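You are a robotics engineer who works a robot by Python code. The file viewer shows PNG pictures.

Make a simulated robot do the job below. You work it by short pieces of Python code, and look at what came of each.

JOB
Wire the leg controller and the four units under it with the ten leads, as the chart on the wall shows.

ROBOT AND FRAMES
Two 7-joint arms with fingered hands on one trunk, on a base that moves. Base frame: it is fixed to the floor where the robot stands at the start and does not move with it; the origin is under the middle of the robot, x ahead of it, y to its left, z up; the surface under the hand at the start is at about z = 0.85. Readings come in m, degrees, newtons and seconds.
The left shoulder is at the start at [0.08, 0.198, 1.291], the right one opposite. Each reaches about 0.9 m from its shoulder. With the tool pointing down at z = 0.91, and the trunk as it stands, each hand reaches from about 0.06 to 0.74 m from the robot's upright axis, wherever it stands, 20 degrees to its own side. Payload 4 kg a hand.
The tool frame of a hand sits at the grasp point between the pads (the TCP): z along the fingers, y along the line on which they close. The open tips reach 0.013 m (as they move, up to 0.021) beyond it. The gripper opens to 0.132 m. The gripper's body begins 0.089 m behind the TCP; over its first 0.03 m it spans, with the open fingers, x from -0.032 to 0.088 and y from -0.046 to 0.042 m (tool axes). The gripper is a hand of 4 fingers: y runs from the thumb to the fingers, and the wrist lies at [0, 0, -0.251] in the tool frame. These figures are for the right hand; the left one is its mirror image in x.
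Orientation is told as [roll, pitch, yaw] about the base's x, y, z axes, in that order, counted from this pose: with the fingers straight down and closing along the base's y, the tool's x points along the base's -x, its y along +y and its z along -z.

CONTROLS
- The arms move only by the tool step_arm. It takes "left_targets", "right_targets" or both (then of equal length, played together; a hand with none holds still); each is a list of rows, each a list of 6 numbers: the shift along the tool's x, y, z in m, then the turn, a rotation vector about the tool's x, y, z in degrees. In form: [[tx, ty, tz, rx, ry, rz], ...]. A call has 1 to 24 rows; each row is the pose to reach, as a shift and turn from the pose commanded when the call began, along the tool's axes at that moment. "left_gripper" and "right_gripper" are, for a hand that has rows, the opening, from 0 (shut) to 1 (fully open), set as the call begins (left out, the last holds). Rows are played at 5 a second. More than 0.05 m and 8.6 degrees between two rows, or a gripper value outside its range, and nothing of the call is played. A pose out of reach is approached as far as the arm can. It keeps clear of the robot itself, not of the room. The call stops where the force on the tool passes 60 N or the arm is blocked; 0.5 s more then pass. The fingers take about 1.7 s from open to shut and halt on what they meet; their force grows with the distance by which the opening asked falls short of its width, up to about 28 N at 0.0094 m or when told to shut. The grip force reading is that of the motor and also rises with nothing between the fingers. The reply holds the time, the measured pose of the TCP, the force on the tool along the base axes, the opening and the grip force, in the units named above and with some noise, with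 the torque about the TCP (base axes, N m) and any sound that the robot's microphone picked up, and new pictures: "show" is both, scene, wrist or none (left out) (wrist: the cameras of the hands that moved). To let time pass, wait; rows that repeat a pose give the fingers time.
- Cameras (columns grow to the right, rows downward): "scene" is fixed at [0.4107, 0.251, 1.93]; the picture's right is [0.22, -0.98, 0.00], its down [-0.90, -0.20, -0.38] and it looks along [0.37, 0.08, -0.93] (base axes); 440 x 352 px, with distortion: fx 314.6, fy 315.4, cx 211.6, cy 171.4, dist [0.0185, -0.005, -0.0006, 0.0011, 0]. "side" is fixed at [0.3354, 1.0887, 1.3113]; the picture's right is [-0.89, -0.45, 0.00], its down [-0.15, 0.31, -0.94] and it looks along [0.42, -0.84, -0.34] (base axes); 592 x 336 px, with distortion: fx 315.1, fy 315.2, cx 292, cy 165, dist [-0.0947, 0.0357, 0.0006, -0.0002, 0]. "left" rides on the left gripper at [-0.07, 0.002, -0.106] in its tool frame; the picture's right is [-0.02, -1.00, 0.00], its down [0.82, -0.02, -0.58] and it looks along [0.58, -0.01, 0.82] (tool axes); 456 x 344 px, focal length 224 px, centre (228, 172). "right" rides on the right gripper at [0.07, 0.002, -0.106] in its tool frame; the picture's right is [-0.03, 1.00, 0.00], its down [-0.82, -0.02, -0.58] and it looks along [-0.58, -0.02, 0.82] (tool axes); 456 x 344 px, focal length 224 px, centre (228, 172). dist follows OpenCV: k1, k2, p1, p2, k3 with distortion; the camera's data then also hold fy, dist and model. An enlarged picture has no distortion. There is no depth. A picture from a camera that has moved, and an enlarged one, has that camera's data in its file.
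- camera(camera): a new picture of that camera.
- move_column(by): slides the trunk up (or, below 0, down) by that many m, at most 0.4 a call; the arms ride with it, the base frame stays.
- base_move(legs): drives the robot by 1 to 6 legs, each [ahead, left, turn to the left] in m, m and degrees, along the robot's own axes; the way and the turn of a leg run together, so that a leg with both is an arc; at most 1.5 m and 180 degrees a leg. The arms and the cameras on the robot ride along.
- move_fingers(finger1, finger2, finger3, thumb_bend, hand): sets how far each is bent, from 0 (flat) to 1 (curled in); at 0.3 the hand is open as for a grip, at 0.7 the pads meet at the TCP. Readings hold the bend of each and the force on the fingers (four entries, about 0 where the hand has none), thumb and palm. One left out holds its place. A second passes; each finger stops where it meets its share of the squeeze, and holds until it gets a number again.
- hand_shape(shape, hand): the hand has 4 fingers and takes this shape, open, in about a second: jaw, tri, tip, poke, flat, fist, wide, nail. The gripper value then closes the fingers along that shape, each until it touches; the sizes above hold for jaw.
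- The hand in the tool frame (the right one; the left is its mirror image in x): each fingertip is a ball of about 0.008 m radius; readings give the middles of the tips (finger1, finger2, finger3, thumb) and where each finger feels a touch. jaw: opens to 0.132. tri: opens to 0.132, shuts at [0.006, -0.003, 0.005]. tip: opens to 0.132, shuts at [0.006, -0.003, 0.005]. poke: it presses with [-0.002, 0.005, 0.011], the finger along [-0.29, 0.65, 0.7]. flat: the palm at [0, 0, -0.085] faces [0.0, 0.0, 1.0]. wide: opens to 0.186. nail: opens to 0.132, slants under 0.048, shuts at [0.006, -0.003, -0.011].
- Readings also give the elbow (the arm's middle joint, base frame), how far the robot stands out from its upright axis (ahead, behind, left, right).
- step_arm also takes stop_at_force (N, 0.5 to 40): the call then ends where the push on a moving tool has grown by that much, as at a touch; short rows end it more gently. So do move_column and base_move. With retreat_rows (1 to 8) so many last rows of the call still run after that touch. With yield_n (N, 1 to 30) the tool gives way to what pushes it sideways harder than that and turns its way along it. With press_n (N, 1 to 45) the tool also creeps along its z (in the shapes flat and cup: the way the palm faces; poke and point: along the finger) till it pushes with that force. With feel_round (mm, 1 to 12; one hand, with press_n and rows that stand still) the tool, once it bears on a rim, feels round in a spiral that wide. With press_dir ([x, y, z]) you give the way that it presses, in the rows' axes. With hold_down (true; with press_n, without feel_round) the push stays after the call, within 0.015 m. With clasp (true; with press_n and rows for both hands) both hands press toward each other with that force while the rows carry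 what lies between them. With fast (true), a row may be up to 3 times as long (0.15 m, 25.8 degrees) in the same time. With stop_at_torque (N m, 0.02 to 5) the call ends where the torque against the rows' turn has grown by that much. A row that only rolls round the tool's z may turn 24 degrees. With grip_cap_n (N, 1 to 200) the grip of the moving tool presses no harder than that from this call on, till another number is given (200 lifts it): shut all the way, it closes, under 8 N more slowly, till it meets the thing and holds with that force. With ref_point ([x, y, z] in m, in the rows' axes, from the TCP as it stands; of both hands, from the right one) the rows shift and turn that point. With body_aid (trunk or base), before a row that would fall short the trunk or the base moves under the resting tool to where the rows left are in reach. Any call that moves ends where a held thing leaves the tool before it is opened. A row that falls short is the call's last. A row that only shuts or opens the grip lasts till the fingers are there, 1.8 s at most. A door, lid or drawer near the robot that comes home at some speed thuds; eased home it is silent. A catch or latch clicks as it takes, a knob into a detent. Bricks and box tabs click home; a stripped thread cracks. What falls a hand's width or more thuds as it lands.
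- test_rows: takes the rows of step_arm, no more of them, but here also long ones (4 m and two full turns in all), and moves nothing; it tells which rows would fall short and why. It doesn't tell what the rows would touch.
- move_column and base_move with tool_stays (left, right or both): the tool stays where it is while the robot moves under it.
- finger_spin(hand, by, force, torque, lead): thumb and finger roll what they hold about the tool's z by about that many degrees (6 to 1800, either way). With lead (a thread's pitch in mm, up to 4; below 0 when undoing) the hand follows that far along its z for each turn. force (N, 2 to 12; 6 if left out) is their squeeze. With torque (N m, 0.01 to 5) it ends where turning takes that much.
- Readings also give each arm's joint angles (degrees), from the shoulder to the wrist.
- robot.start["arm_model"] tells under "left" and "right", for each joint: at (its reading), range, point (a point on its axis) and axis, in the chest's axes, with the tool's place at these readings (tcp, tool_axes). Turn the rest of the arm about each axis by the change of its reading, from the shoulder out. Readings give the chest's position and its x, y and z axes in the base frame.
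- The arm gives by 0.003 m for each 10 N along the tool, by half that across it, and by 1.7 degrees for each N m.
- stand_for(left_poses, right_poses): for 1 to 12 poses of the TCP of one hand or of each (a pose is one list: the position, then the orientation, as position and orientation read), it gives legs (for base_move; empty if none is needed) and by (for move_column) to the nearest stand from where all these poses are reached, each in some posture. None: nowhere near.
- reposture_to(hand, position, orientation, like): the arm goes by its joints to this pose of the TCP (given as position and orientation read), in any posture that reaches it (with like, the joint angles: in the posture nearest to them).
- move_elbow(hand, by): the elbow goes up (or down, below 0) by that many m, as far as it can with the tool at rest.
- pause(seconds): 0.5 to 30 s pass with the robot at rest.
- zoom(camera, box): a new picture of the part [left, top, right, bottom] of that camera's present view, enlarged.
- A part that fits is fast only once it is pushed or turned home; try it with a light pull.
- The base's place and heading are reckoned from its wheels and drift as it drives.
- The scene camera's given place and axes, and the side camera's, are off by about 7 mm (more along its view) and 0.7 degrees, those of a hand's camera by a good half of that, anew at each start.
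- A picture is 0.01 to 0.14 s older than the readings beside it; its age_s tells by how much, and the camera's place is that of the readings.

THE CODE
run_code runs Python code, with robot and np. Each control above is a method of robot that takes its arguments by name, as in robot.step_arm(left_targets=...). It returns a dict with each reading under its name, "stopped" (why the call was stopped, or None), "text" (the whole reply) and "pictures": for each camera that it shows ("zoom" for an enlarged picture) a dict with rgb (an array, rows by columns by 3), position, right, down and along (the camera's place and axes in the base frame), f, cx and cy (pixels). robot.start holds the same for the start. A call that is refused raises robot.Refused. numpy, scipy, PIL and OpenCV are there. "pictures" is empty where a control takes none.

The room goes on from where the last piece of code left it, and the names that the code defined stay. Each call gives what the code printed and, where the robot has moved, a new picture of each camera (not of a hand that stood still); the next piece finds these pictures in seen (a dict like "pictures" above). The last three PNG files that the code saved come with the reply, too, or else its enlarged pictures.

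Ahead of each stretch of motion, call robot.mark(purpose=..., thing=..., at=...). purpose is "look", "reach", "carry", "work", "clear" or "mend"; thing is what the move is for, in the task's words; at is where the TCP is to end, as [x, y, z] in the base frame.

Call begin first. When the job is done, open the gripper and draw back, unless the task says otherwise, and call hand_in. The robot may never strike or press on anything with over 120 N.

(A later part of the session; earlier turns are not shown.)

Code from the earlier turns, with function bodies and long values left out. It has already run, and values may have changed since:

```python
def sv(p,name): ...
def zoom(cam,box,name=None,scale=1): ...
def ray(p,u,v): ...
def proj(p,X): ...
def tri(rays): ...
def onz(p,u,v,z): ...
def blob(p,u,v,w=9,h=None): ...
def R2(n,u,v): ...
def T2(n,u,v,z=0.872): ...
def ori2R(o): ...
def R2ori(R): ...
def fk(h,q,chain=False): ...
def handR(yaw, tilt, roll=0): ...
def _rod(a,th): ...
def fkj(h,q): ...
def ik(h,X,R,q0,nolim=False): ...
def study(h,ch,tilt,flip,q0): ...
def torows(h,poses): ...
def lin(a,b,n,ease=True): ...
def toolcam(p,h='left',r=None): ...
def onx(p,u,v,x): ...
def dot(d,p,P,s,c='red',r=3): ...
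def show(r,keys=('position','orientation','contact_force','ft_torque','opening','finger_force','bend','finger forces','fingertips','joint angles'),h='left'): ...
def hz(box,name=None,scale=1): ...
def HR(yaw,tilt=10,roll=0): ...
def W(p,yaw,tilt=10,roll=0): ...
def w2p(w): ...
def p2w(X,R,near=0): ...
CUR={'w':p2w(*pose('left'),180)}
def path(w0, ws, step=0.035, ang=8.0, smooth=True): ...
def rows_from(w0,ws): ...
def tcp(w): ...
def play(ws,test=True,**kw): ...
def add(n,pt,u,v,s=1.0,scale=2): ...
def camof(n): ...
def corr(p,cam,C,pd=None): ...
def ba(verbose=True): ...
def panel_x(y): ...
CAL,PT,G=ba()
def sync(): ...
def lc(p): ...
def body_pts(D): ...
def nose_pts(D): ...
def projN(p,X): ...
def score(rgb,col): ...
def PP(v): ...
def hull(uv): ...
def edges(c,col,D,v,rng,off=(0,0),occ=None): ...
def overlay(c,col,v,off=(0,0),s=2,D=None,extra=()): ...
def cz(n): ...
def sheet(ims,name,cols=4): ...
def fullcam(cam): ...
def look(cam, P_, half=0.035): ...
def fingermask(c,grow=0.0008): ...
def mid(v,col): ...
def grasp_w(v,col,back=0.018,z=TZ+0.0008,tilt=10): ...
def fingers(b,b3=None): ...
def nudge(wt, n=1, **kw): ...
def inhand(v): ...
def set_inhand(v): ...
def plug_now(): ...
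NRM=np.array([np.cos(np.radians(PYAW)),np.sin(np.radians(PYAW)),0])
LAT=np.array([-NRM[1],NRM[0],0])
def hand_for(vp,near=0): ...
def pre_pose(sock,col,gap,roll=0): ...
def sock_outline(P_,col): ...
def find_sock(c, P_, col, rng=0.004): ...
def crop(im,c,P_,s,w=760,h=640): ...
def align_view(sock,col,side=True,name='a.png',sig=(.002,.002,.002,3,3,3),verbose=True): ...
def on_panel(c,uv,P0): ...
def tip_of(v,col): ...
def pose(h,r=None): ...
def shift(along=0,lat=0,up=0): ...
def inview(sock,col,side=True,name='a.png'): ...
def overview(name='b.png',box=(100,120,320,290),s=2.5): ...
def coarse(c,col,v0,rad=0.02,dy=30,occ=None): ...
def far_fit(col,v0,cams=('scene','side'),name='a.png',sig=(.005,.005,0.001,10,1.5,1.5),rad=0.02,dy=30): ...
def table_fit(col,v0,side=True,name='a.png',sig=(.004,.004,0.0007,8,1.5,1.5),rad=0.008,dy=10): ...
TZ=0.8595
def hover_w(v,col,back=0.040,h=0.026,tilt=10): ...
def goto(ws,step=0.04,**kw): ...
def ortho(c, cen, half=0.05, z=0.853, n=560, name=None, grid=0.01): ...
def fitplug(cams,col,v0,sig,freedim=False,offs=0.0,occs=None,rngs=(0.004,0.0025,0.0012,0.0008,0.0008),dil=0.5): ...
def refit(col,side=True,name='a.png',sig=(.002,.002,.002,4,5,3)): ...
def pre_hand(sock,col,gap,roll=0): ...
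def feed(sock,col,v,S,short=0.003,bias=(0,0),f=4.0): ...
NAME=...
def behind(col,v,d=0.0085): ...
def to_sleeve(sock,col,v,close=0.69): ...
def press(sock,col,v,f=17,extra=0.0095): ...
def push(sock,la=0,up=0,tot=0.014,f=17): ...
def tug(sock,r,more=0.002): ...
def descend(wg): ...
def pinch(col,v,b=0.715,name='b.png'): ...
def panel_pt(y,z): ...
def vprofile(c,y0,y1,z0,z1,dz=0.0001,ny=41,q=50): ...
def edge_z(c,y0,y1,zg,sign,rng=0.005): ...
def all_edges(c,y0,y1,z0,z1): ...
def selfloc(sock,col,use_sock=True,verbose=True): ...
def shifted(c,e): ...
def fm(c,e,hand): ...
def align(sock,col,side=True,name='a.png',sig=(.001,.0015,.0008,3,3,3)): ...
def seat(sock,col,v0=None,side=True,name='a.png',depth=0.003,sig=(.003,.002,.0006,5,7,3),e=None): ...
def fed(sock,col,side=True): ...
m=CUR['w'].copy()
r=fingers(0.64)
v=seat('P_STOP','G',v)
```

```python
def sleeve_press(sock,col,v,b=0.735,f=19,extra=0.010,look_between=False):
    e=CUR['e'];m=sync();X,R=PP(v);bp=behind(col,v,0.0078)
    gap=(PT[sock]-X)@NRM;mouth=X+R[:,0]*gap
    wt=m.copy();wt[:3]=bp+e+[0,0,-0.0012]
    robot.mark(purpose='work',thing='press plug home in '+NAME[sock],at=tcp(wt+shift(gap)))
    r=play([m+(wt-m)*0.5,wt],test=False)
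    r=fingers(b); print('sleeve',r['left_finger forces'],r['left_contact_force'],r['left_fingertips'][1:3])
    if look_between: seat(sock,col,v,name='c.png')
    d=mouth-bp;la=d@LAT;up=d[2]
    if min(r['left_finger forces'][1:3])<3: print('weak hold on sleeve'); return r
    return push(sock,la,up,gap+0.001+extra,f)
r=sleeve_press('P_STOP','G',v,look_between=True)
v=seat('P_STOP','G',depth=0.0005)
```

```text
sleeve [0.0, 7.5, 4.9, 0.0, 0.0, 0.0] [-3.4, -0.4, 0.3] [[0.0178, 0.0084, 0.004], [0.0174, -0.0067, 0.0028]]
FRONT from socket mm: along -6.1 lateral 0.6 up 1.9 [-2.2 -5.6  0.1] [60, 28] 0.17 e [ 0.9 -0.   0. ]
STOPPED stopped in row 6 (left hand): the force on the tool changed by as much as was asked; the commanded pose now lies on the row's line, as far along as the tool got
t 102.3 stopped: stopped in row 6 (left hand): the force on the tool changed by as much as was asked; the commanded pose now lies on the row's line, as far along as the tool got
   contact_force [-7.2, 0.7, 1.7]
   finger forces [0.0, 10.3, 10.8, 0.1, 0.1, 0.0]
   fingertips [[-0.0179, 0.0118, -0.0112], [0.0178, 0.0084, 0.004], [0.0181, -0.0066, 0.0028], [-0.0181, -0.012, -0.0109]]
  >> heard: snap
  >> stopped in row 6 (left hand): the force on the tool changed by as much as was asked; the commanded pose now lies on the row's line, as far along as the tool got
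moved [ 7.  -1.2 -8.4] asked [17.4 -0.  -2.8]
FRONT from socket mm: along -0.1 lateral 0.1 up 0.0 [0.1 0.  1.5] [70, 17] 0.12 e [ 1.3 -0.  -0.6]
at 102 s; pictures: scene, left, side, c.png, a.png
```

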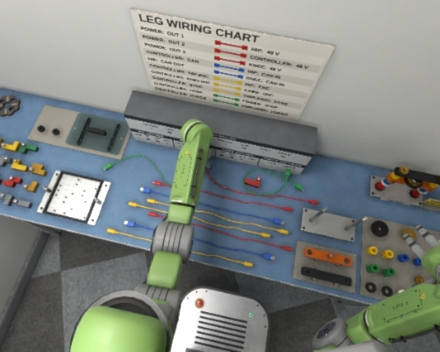

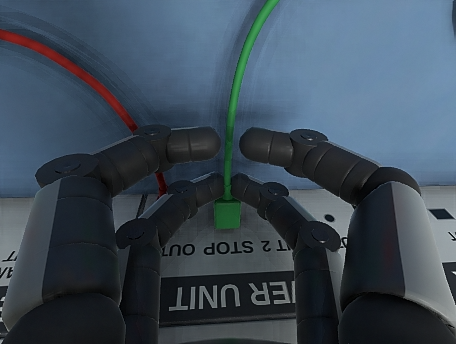

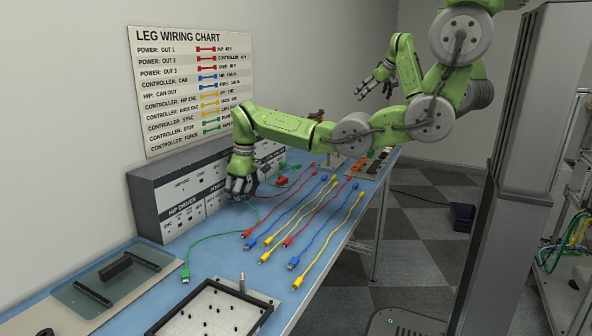

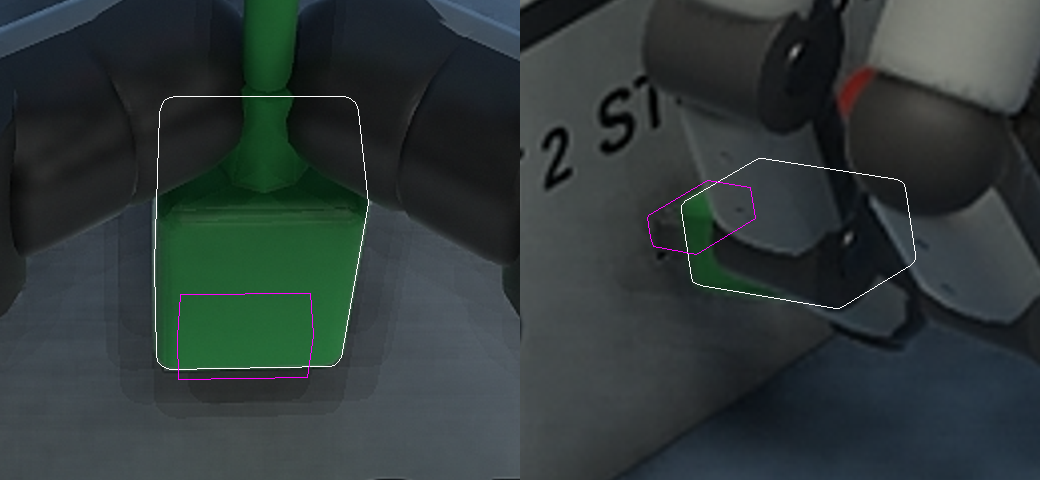

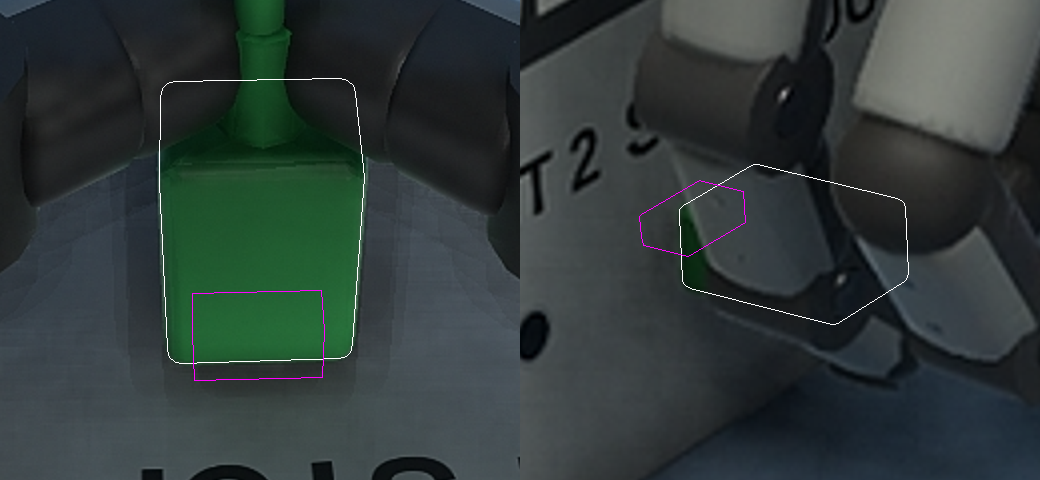

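```python
def tug(sock,r,more=0.0022):
    m=CUR['w'].copy();d=max(0,-r['left_contact_force'][0])/2600+more
    robot.mark(purpose='work',thing='light pull on plug in '+NAME[sock],at=tcp(m+shift(-d)))
    r=play([m+shift(-d*0.7),m+shift(-d)],test=False); print('pull',r['left_contact_force'],r['left_finger forces'][1:3],[l for l in r['text'].split('\n') if 'heard' in l]); return r
r=tug('P_STOP',r)
v=seat('P_STOP','G',depth=0.0,name='c.png')
robot.mark(purpose='clear',thing='green lead',at=[0.84,0.38,0.92])
fingers(0.63)
OV=overview(box=(85,125,215,230),s=2)
sc=corr(robot.start['pictures']['scene'],'scene',CAL); print(onz(sc,107,167,0.857))
```

```text
pull [-3.6, 1.3, 1.8] [8.8, 9.0] []
FRONT from socket mm: along 0.0 lateral -0.4 up -0.0 [-0.1  0.6  1.2] [70, 19] 0.13 e [ 1.1 -0.  -0.9]
[0.778  0.7022 0.857 ]
at 104 s; pictures: scene, side, c.png, b.png
```

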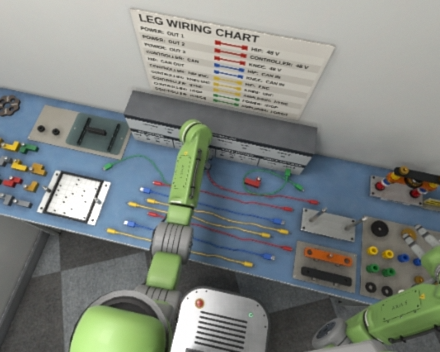

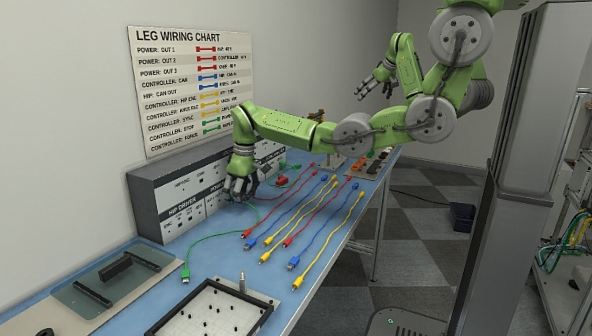

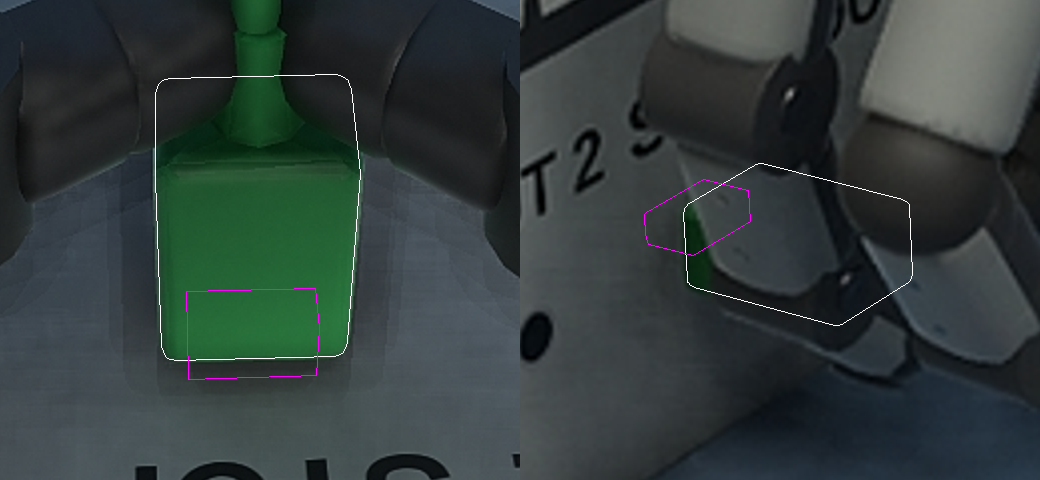

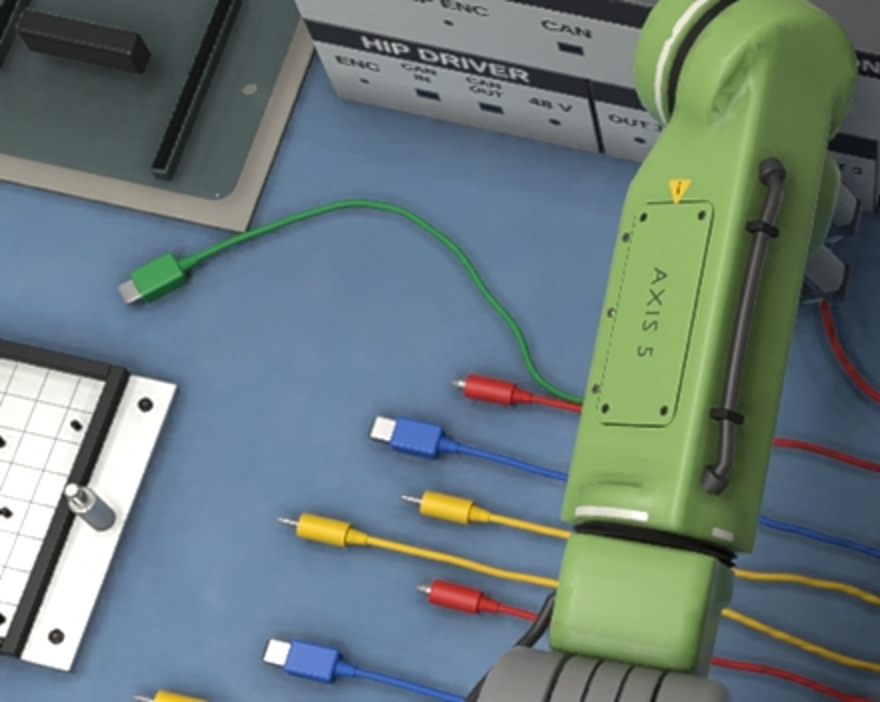

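```python
def tug(sock,r,f=3.0):
    m=CUR['w'].copy();f0=max(0,-r['left_contact_force'][0]);d=f0/2100+0.006
    robot.mark(purpose='work',thing='light pull on plug in '+NAME[sock],at=tcp(m+shift(-0.002)))
    n=int(np.ceil(d/0.003))
    r=play([m+shift(-d*(k+1)/n) for k in range(n)],test=False,stop_at_force=f0+f); print('pull',r['left_contact_force'],r['left_finger forces'][1:3],[l for l in r['text'].split('\n') if 'heard' in l]); return r
v=far_fit('G',[0.768,0.711,0.857,130,0,0],name='b.png')
wh=hover_w(v,'G'); print(wh)
robot.mark(purpose='reach',thing='green lead for STOP, second plug',at=tcp(grasp_w(v,'G')))
m=sync(); r=goto([m+[-0.004,0,0.04,0,0,0],W([0.81,0.52,0.94],65),wh+[0.005,-0.01,0.015,-8,0,0],wh],step=0.035); print(CUR['m'])
v=table_fit('G',v)
```

```text
plug [  0.7719   0.708    0.8569 133.878   -0.748   -0.5618] edges [100, 84] res 0.09 q 0.42
[  0.7997   0.6792   0.8855 133.878   10.       0.    ]
[  0.8001   0.6786   0.8856 133.9449  10.1887   0.2906]
plug [  0.7721   0.7077   0.8571 133.8767   1.0361  -0.2217] edges [101, 84] res 0.22 offs [-0.3 -0.1]
at 109 s; pictures: scene, left, side, b.png, a.png
```

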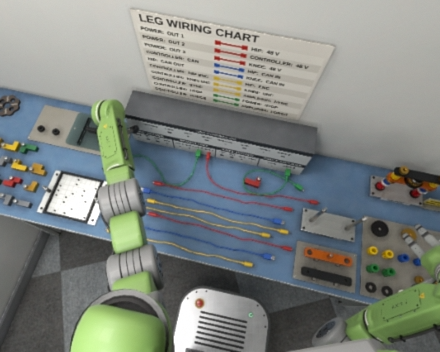

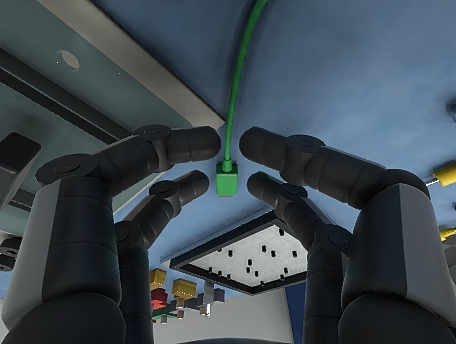

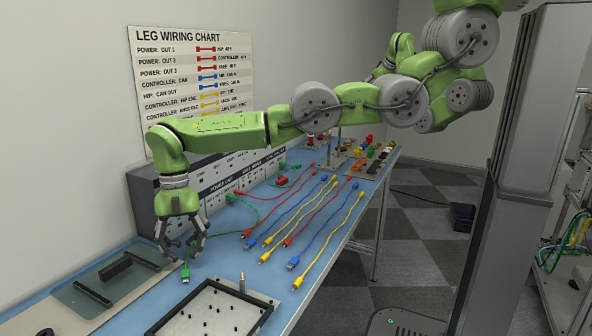

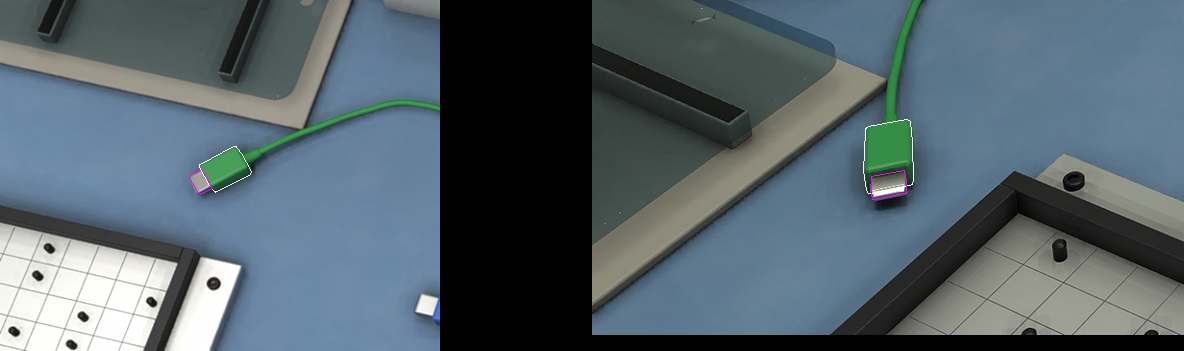

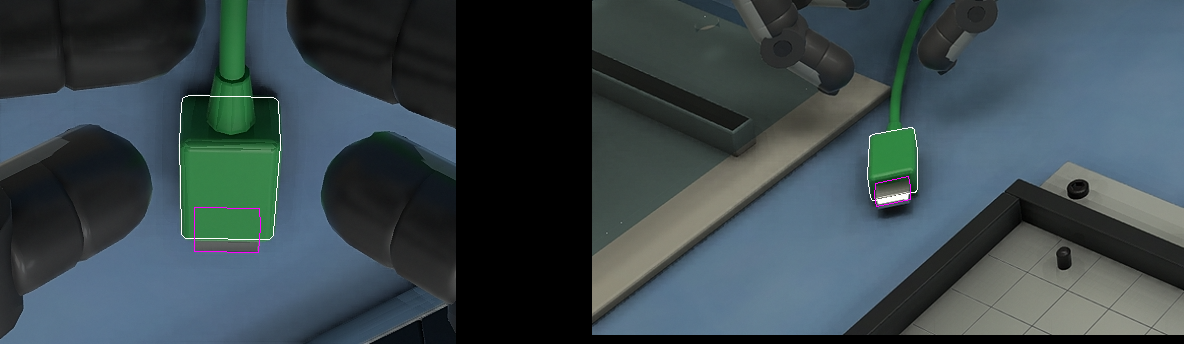

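```python
Pg=np.array([0.83,0.69,0.86])
c1=look('left',Pg,0.05); c2=look('side',Pg,0.05)
a,f=ortho(c1,Pg,0.05,z=0.854,n=500); b,f=ortho(cz('p1'),Pg,0.05,z=0.854,n=500); c,f=ortho(c2,Pg,0.05,z=0.854,n=500)
sheet([a,b,c],'a.png'); print(c1['position'])
```

```text
[0.8739 0.605  0.9777]
at 109 s; pictures: a.png
```

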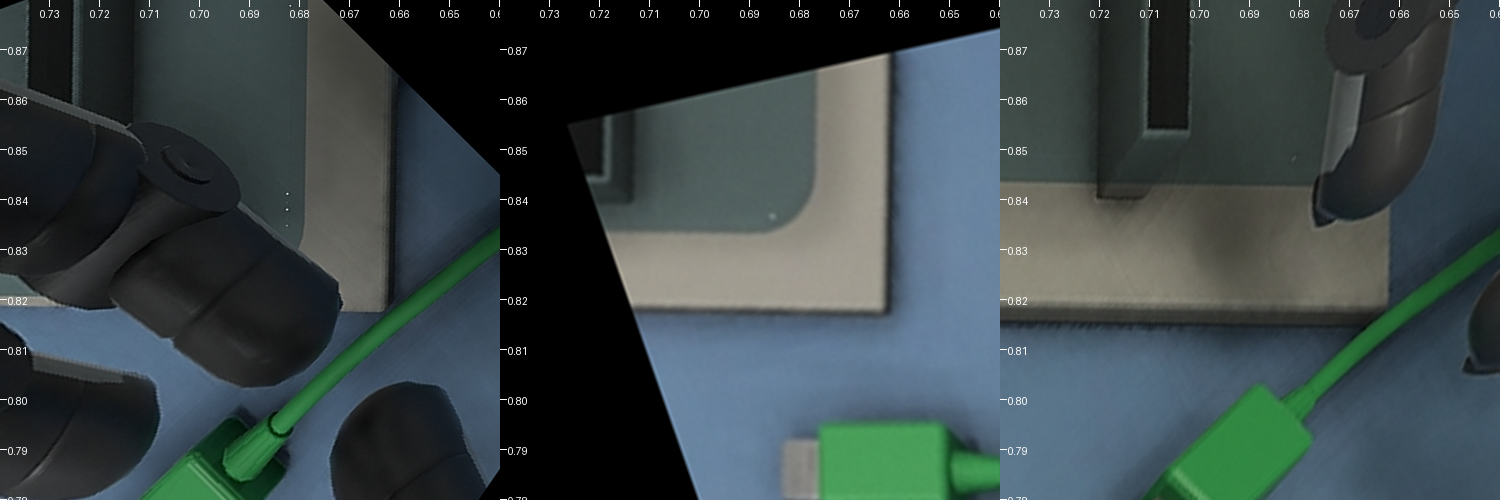

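```python
def descend(wg,f=3.5):
    m=sync();up=np.array([0,0,1,0,0,0.])
    P=path(m,[wg+up*0.014,wg+up*0.004],step=0.014)+[wg+up*0.001,wg-up*0.0015,wg-up*0.004]
    r=play(P,test=False,stop_at_force=f)
    print('down at',CUR['m'],r['left_contact_force'],r['left_finger forces'],r.get('left_touch'))
    return r
wg=grasp_w(v,'G',0.0195,TZ,2)
r=descend(wg)
v=table_fit('G',v,rad=0.004); print(inhand(v))
```

```text
STOPPED stopped in row 6 (left hand): the force on the tool changed by as much as was asked; the commanded pose now lies on the row's line, as far along as the tool got
down at [  0.7851   0.6947   0.8613 133.6254   2.114   -0.2235] [-1.1, 0.2, 1.1] [1.4, 0.0, 0.0, 0.0, 0.0, 0.0] [[-0.0201, 0.0233, -0.0066], None, None, None]
plug [  0.7723   0.7066   0.857  133.9473   1.4329  -0.2858] edges [101, 85] res 0.23 offs [-2.1  0.9]
(array([ 0.0175,  0.001 , -0.0043]), np.float64(0.3218655173542686))
at 111 s; pictures: scene, left, side, a.png
```

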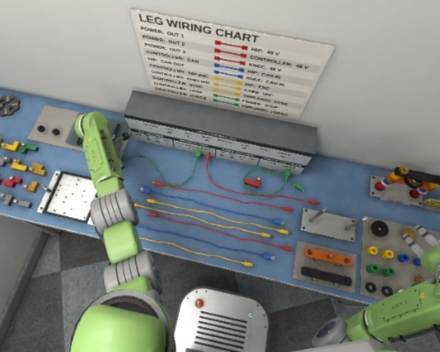

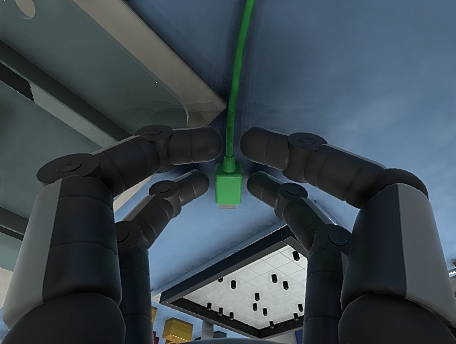

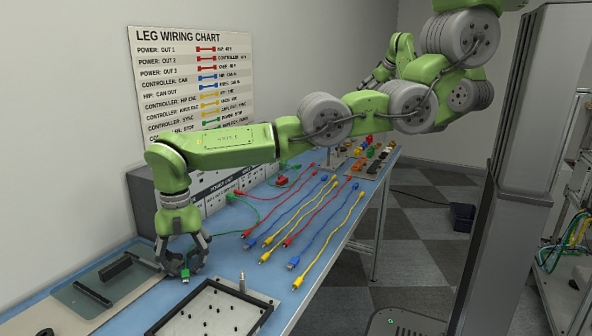

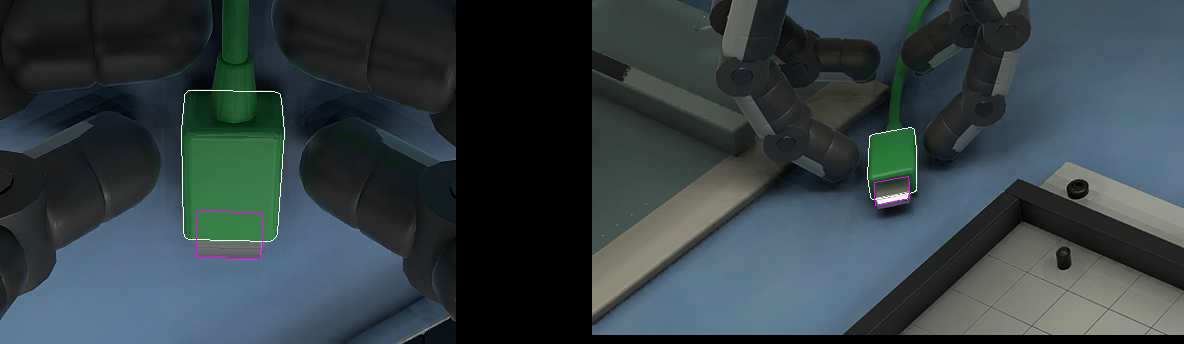

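```python
v=pinch('G',v,0.725)
robot.mark(purpose='carry',thing='green lead to CONTROLLER: STOP',at=[0.855,0.354,0.978])
m=sync(); r=play([m+[-0.002,-0.002,0.012,0,0,0],m+[-0.005,-0.008,0.035,-4,0,0]],test=False); show(r,('finger forces','fingertips'))
v=refit('G')
```

```text
pinch [0.0, 6.8, 6.9, 0.0, 0.0, 0.1] [[0.0181, 0.0127, 0.0062], [0.0173, -0.0137, 0.0065]] [-0.4, 1.0, 2.6]
plug [  0.7718   0.7064   0.8567 134.6066   1.2349  -0.1831] edges [61, 71] res 0.29 offs [-1.9  0.8]
inhand (array([ 0.0167,  0.001 , -0.0049]), np.float64(0.9891152156780265))
t 112.9 stopped: None
   finger forces [0.0, 6.6, 6.6, 0.0, 0.0, 0.1]
   fingertips [[-0.0182, 0.0126, -0.0106], [0.0181, 0.0127, 0.0062], [0.0173, -0.0137, 0.0065], [-0.0181, -0.012, -0.0109]]
plug [  0.7669   0.6979   0.8902 130.8735   2.5867  -0.6018] moved in hand [ 0.2 -0.2  0.5] [ 0.1  1.4 -0.4] [60, 44] 0.3 [-0.41  0.23] inhand (array([ 0.0164,  0.001 , -0.0044]), np.float64(1.0988095859784437))
at 113 s; pictures: scene, left, side, b.png, a.png
```

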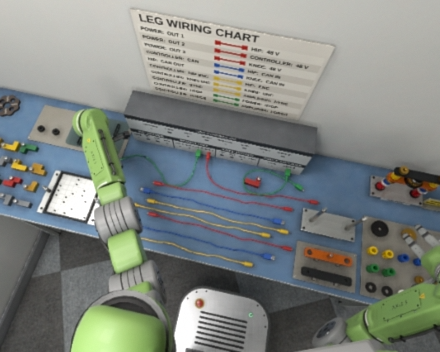

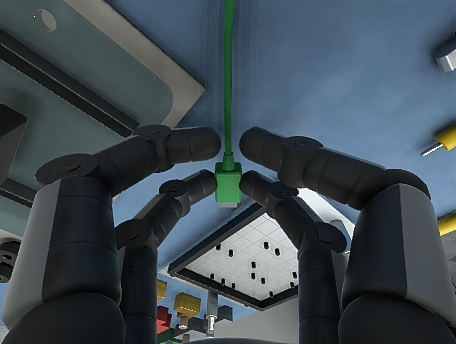

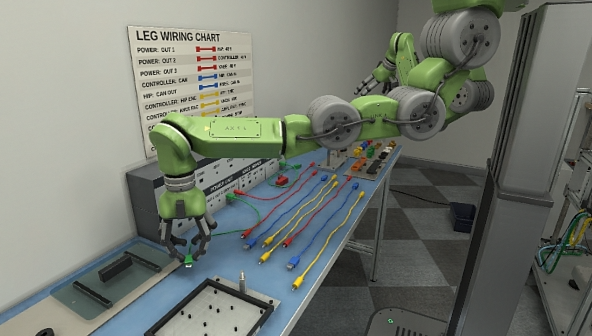

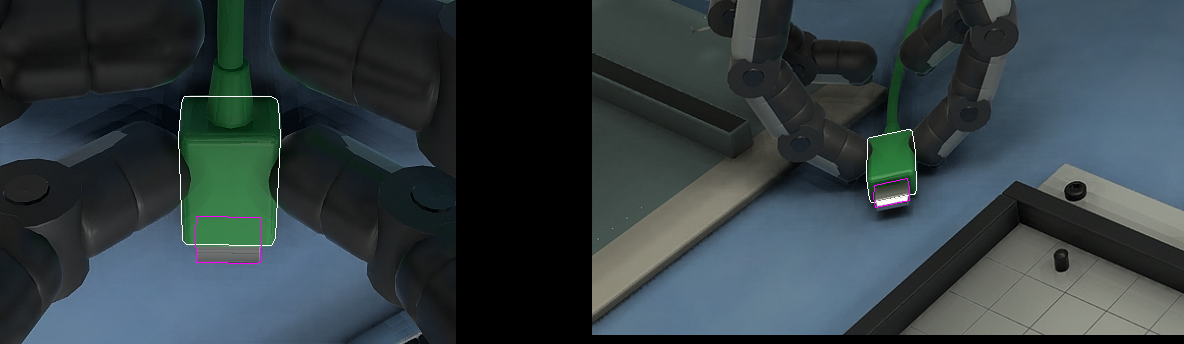

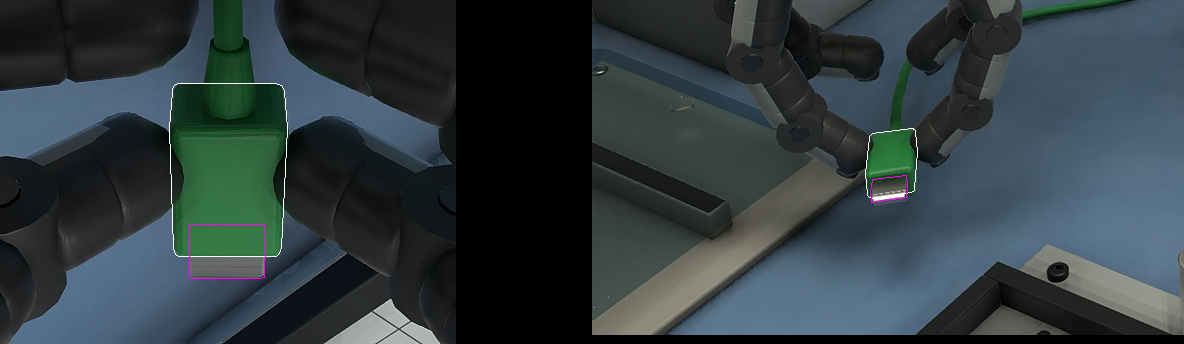

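```python
wt=pre_hand('C_STOP','G',0.008); print(wt)
sync(); robot.mark(purpose='carry',thing='green lead to CONTROLLER: STOP',at=tcp(wt))
r=goto([W([0.775,0.60,0.96],85,3),W([0.82,0.40,0.985],12,2),wt+shift(-0.018,0,0.001),wt],step=0.03); print(CUR['m'])
v,S=align('C_STOP','G')
zoom('side',[190,130,330,240],'b.png',1.6)
```

```text
[ 0.8746  0.3541  0.9765 -1.9862 -0.4308  0.3188]
[ 0.8751  0.3527  0.9789 -1.9024 -0.5398  0.1736]
selfloc [-0.12, ('sock', np.float64(0.11))] area 1.11 e mm [ 0.5  0.6 -0.4]
angles [-1.4  0.9 -0. ] moved in hand [ 0.7 -0.1 -0.4] [-0.6  1.1  0.1] [48, 27] 0.17 side off [-0.   0.5]
TIP from socket mm: along -7.4 lateral -2.2 up 2.5
at 117 s; pictures: scene, left, side, a.png, b.png
```

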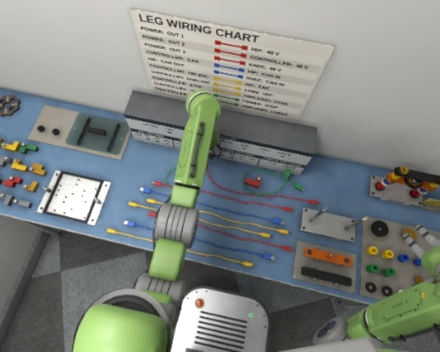

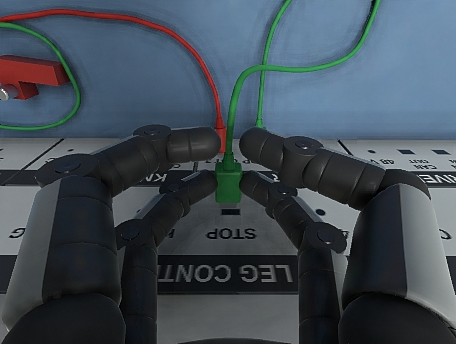

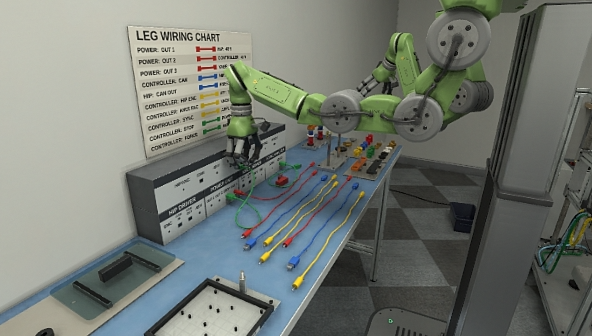

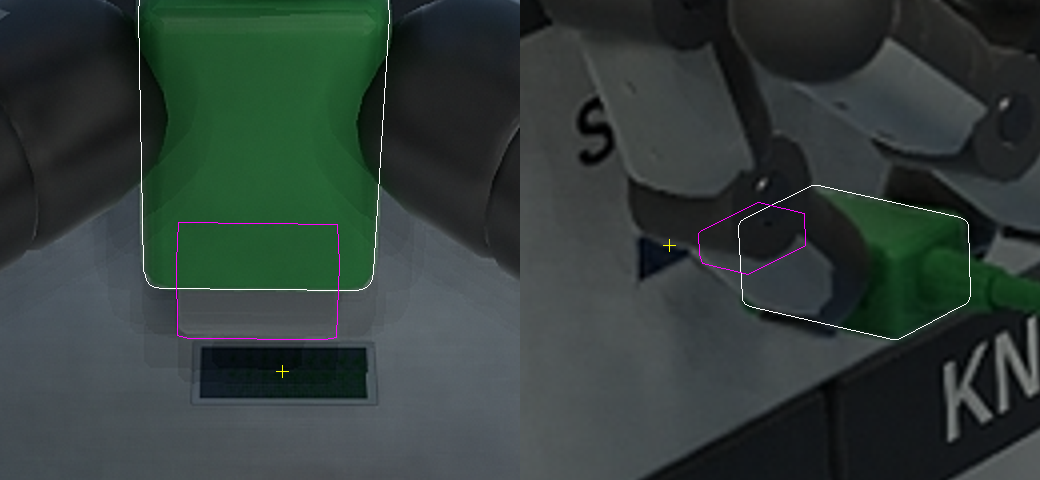

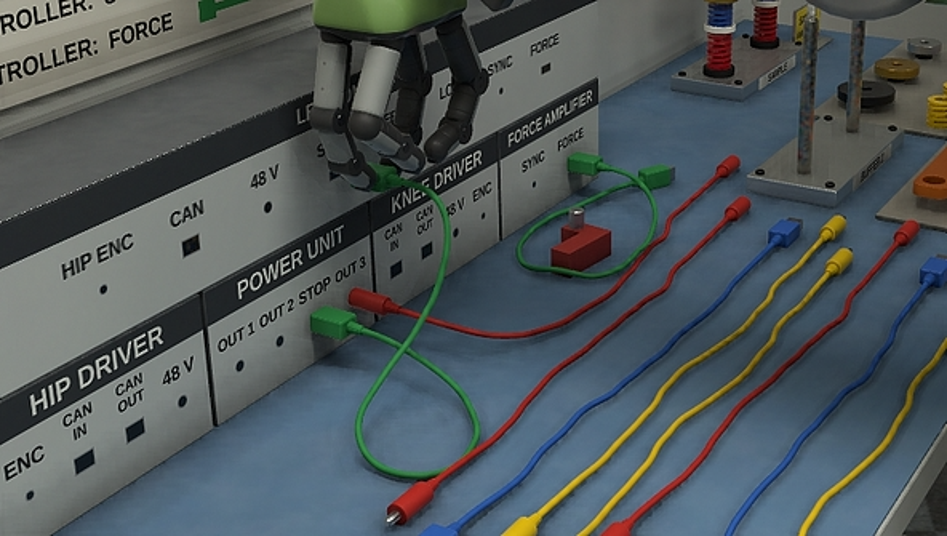

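```python
def close_in(sock,col,v,gap=0.0025,bias=(0,0),rot=True):
    e=tip_of(v,col)-PT[sock];m=sync();d=-(e@NRM)-gap
    s=shift(d,-(e@LAT)+bias[0],-e[2]+bias[1])
    robot.mark(purpose='work',thing='plug into '+NAME[sock],at=tcp(m+s))
    r=play([m+s*0.6,m+s],test=False,stop_at_force=3.5); print('asked',(s[:3]*1e3).round(1),r['left_contact_force']); return r
close_in('C_STOP','G',v)
v,S=align('C_STOP','G')
```

```text
asked [ 4.9  2.1 -2.5] [-0.8, 0.6, 0.8]
selfloc [0.09, ('sock', np.float64(0.84))] area 0.92 e mm [ 1.7 -1.6 -1. ]
angles [-1.2  1.2  0.1] moved in hand [ 0.3  0.  -0.4] [0.2 0.2 0.2] [50, 30] 0.16 side off [-0.3  0.1]
TIP from socket mm: along -3.9 lateral 1.3 up 0.9
at 118 s; pictures: scene, left, side, a.png
```

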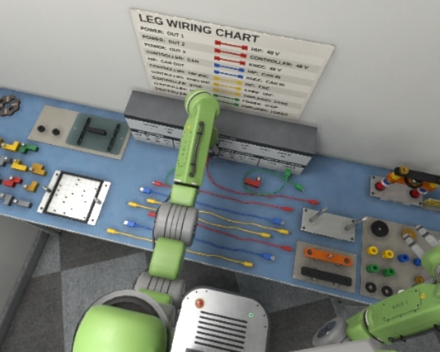

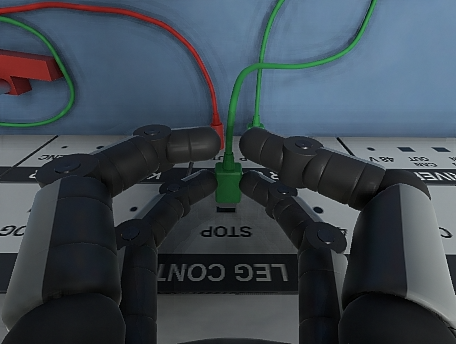

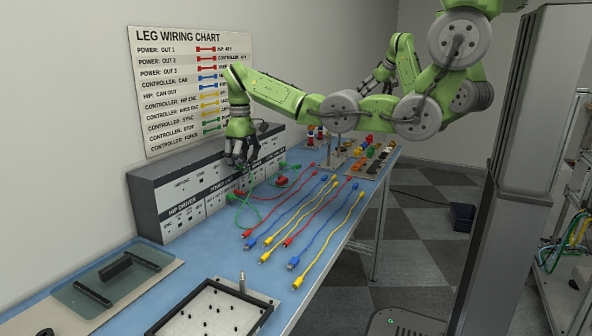

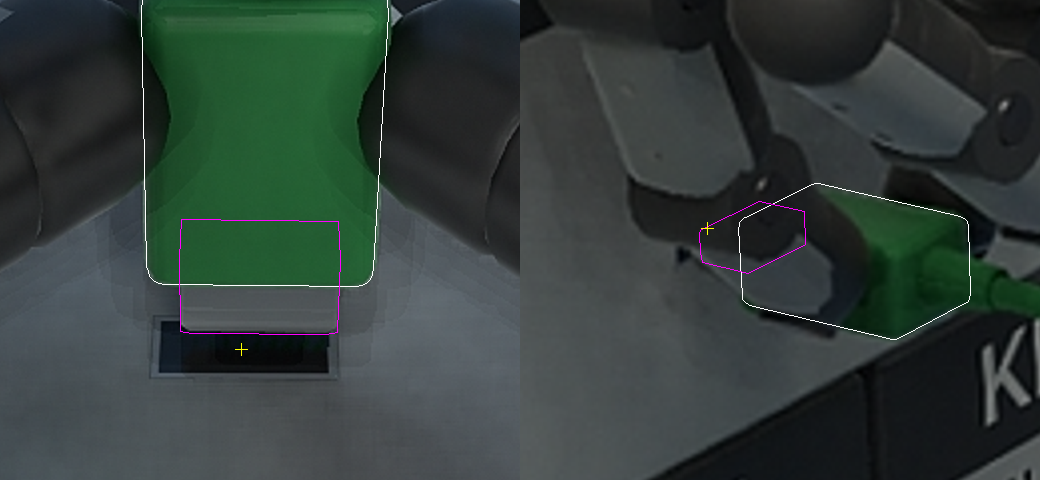

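```python
r=feed('C_STOP','G',v,S,short=0.002,bias=(0.0002,0.0004),f=6)
v=fed('C_STOP','G')
```

```text
STOPPED stopped in row 5 (left hand): the force on the tool changed by as much as was asked; the commanded pose now lies on the row's line, as far along as the tool got
t 119.2 stopped: stopped in row 5 (left hand): the force on the tool changed by as much as was asked; the commanded pose now lies on the row's line, as far along as the tool got
   contact_force [1.1, 1.0, 0.4]
   finger forces [0.0, 6.0, 7.1, 0.0, 0.0, 0.0]
  >> stopped in row 5 (left hand): the force on the tool changed by as much as was asked; the commanded pose now lies on the row's line, as far along as the tool got
moved [ 6.2 -1.9  0.2] asked [10.2 -1.3 -0.5]
FRONT from socket mm: along -5.4 lateral -1.3 up -0.1 [-0.2  3.3  0.3] [59, 30] 0.22 e [ 0.4 -0.   0.5]
at 119 s; pictures: scene, left, side, a.png
```

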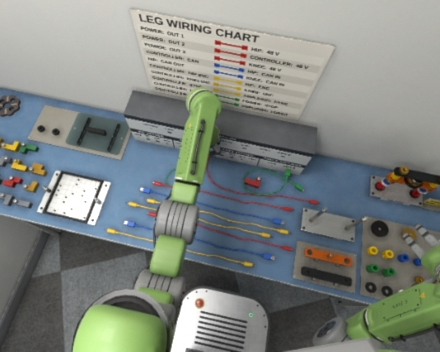

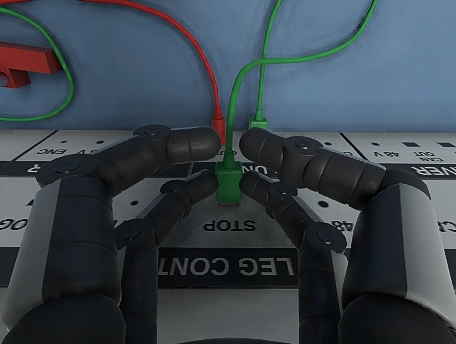

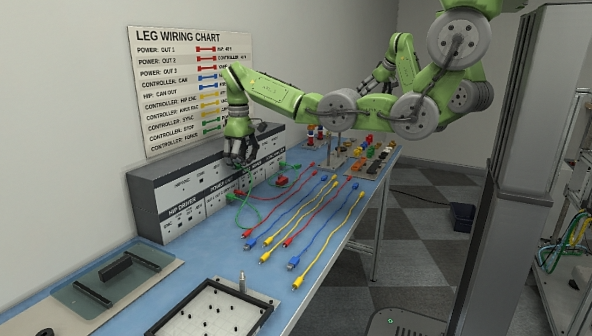

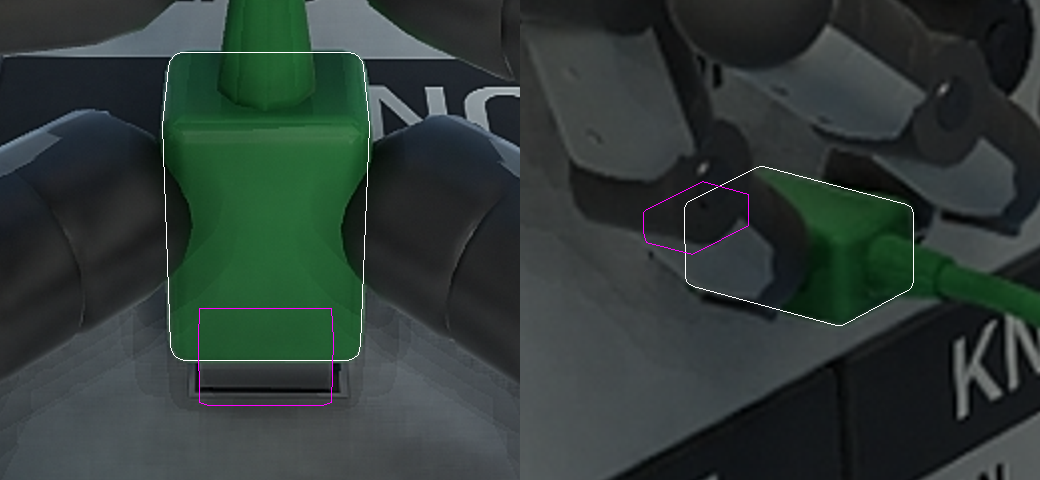

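```python
robot.mark(purpose='work',thing='press plug home in CONTROLLER: STOP',at=[0.853,0.354,0.975])
fingers(0.64); v=seat('C_STOP','G',v,name='b.png')
if (v[:3]-PT['C_STOP'])@NRM>-0.0075 and abs(v[4])<12:
    r=sleeve_press('C_STOP','G',v,extra=0.009)
    v=seat('C_STOP','G',depth=0.0005)
```

```text
FRONT from socket mm: along -5.7 lateral -0.3 up 0.1 [-3.1  2.3  0.1] [78, 41] 0.24 e [ 0.6 -0.   0.8]
sleeve [0.0, 8.4, 7.7, 0.0, 0.0, 0.1] [-2.5, -0.2, 0.4] [[0.0181, 0.0091, 0.0041], [0.0179, -0.0083, 0.0046]]
t 124.4 stopped: None
   contact_force [-21.5, -0.2, -0.6]
   finger forces [0.1, 15.6, 14.1, 0.0, 0.1, 0.1]
   fingertips [[-0.0182, 0.0126, -0.0106], [0.0178, 0.0104, 0.0037], [0.0179, -0.0083, 0.0046], [-0.0181, -0.012, -0.0109]]
  >> heard: snap
moved [ 6.7 -1.4 -0.2] asked [15.7 -1.7  1.6]
FRONT from socket mm: along 0.5 lateral -0.4 up -0.0 [-1.2 -2.5  1.4] [72, 3] 0.11 e [ 0.1 -0.   0.1]
at 124 s; pictures: scene, right, left, side, b.png, a.png
```

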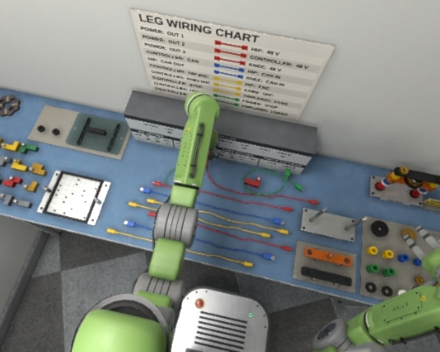

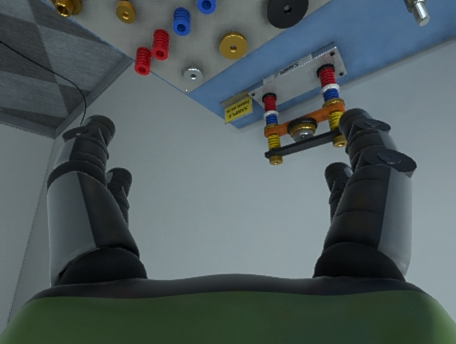

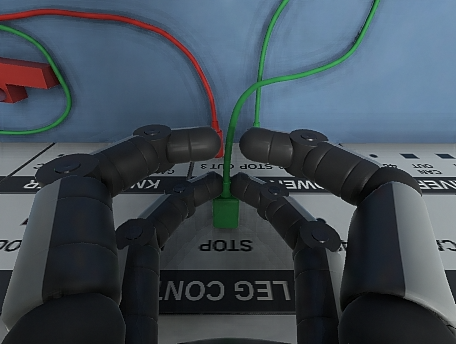

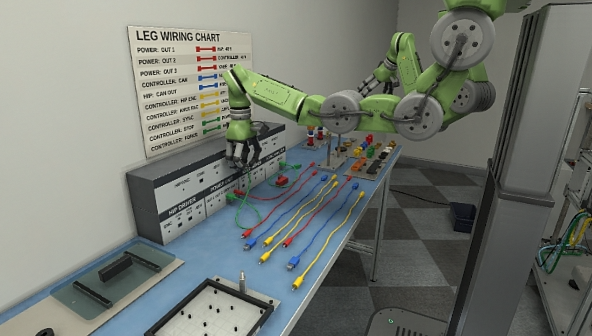

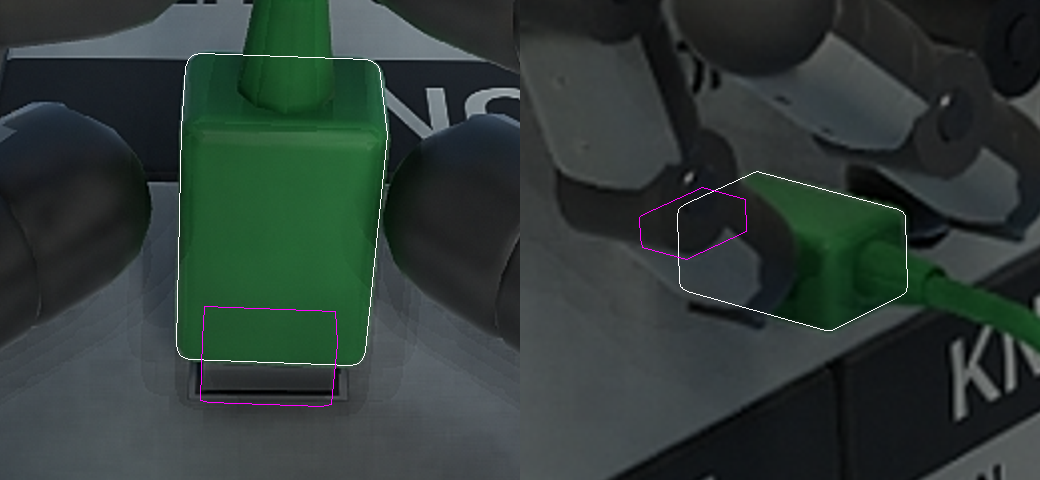

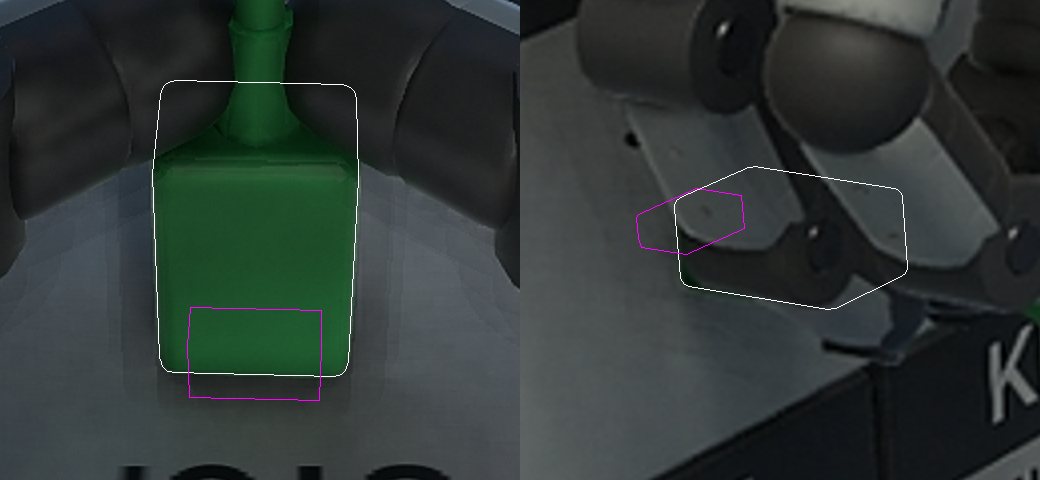

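```python
r=tug('C_STOP',r)
v=seat('C_STOP','G',depth=0.0,name='c.png')
robot.mark(purpose='clear',thing='green lead',at=[0.84,0.36,1.0])
fingers(0.643)
v=far_fit('R',[0.757,0.515,0.857,90,0,0],name='b.png')
wh=hover_w(v,'R'); print(wh)
robot.mark(purpose='reach',thing='red lead for OUT 1 - HIP 48 V, left plug',at=tcp(grasp_w(v,'R')))
m=sync(); r=goto([m+[-0.002,0,0.03,0,2,0],W([0.77,0.45,1.0],65,8),W([0.752,0.475,0.93],88),wh],step=0.035); print(CUR['m'])
v=table_fit('R',v)
```

```text
pull [9.9, -0.7, -2.0] [6.4, 6.9] []
FRONT from socket mm: along 0.3 lateral -0.5 up 0.3 [-0.8 -5.8  0. ] [72, 34] 0.13 e [-0.3  0.  -0.6]
plug [ 0.7554  0.5156  0.857  87.6835 -1.8224 -0.1384] edges [99, 89] res 0.11 q 0.42
[ 0.7538  0.4756  0.8855 87.6835 10.      0.    ]
[ 0.757   0.4763  0.886  87.8339  9.7791 -0.0785]
plug [ 0.7559  0.5136  0.8572 88.5517  0.3167 -0.3673] edges [99, 89] res 0.32 offs [-0.7  1.6]
at 130 s; pictures: scene, right, left, side, c.png, b.png, a.png
```

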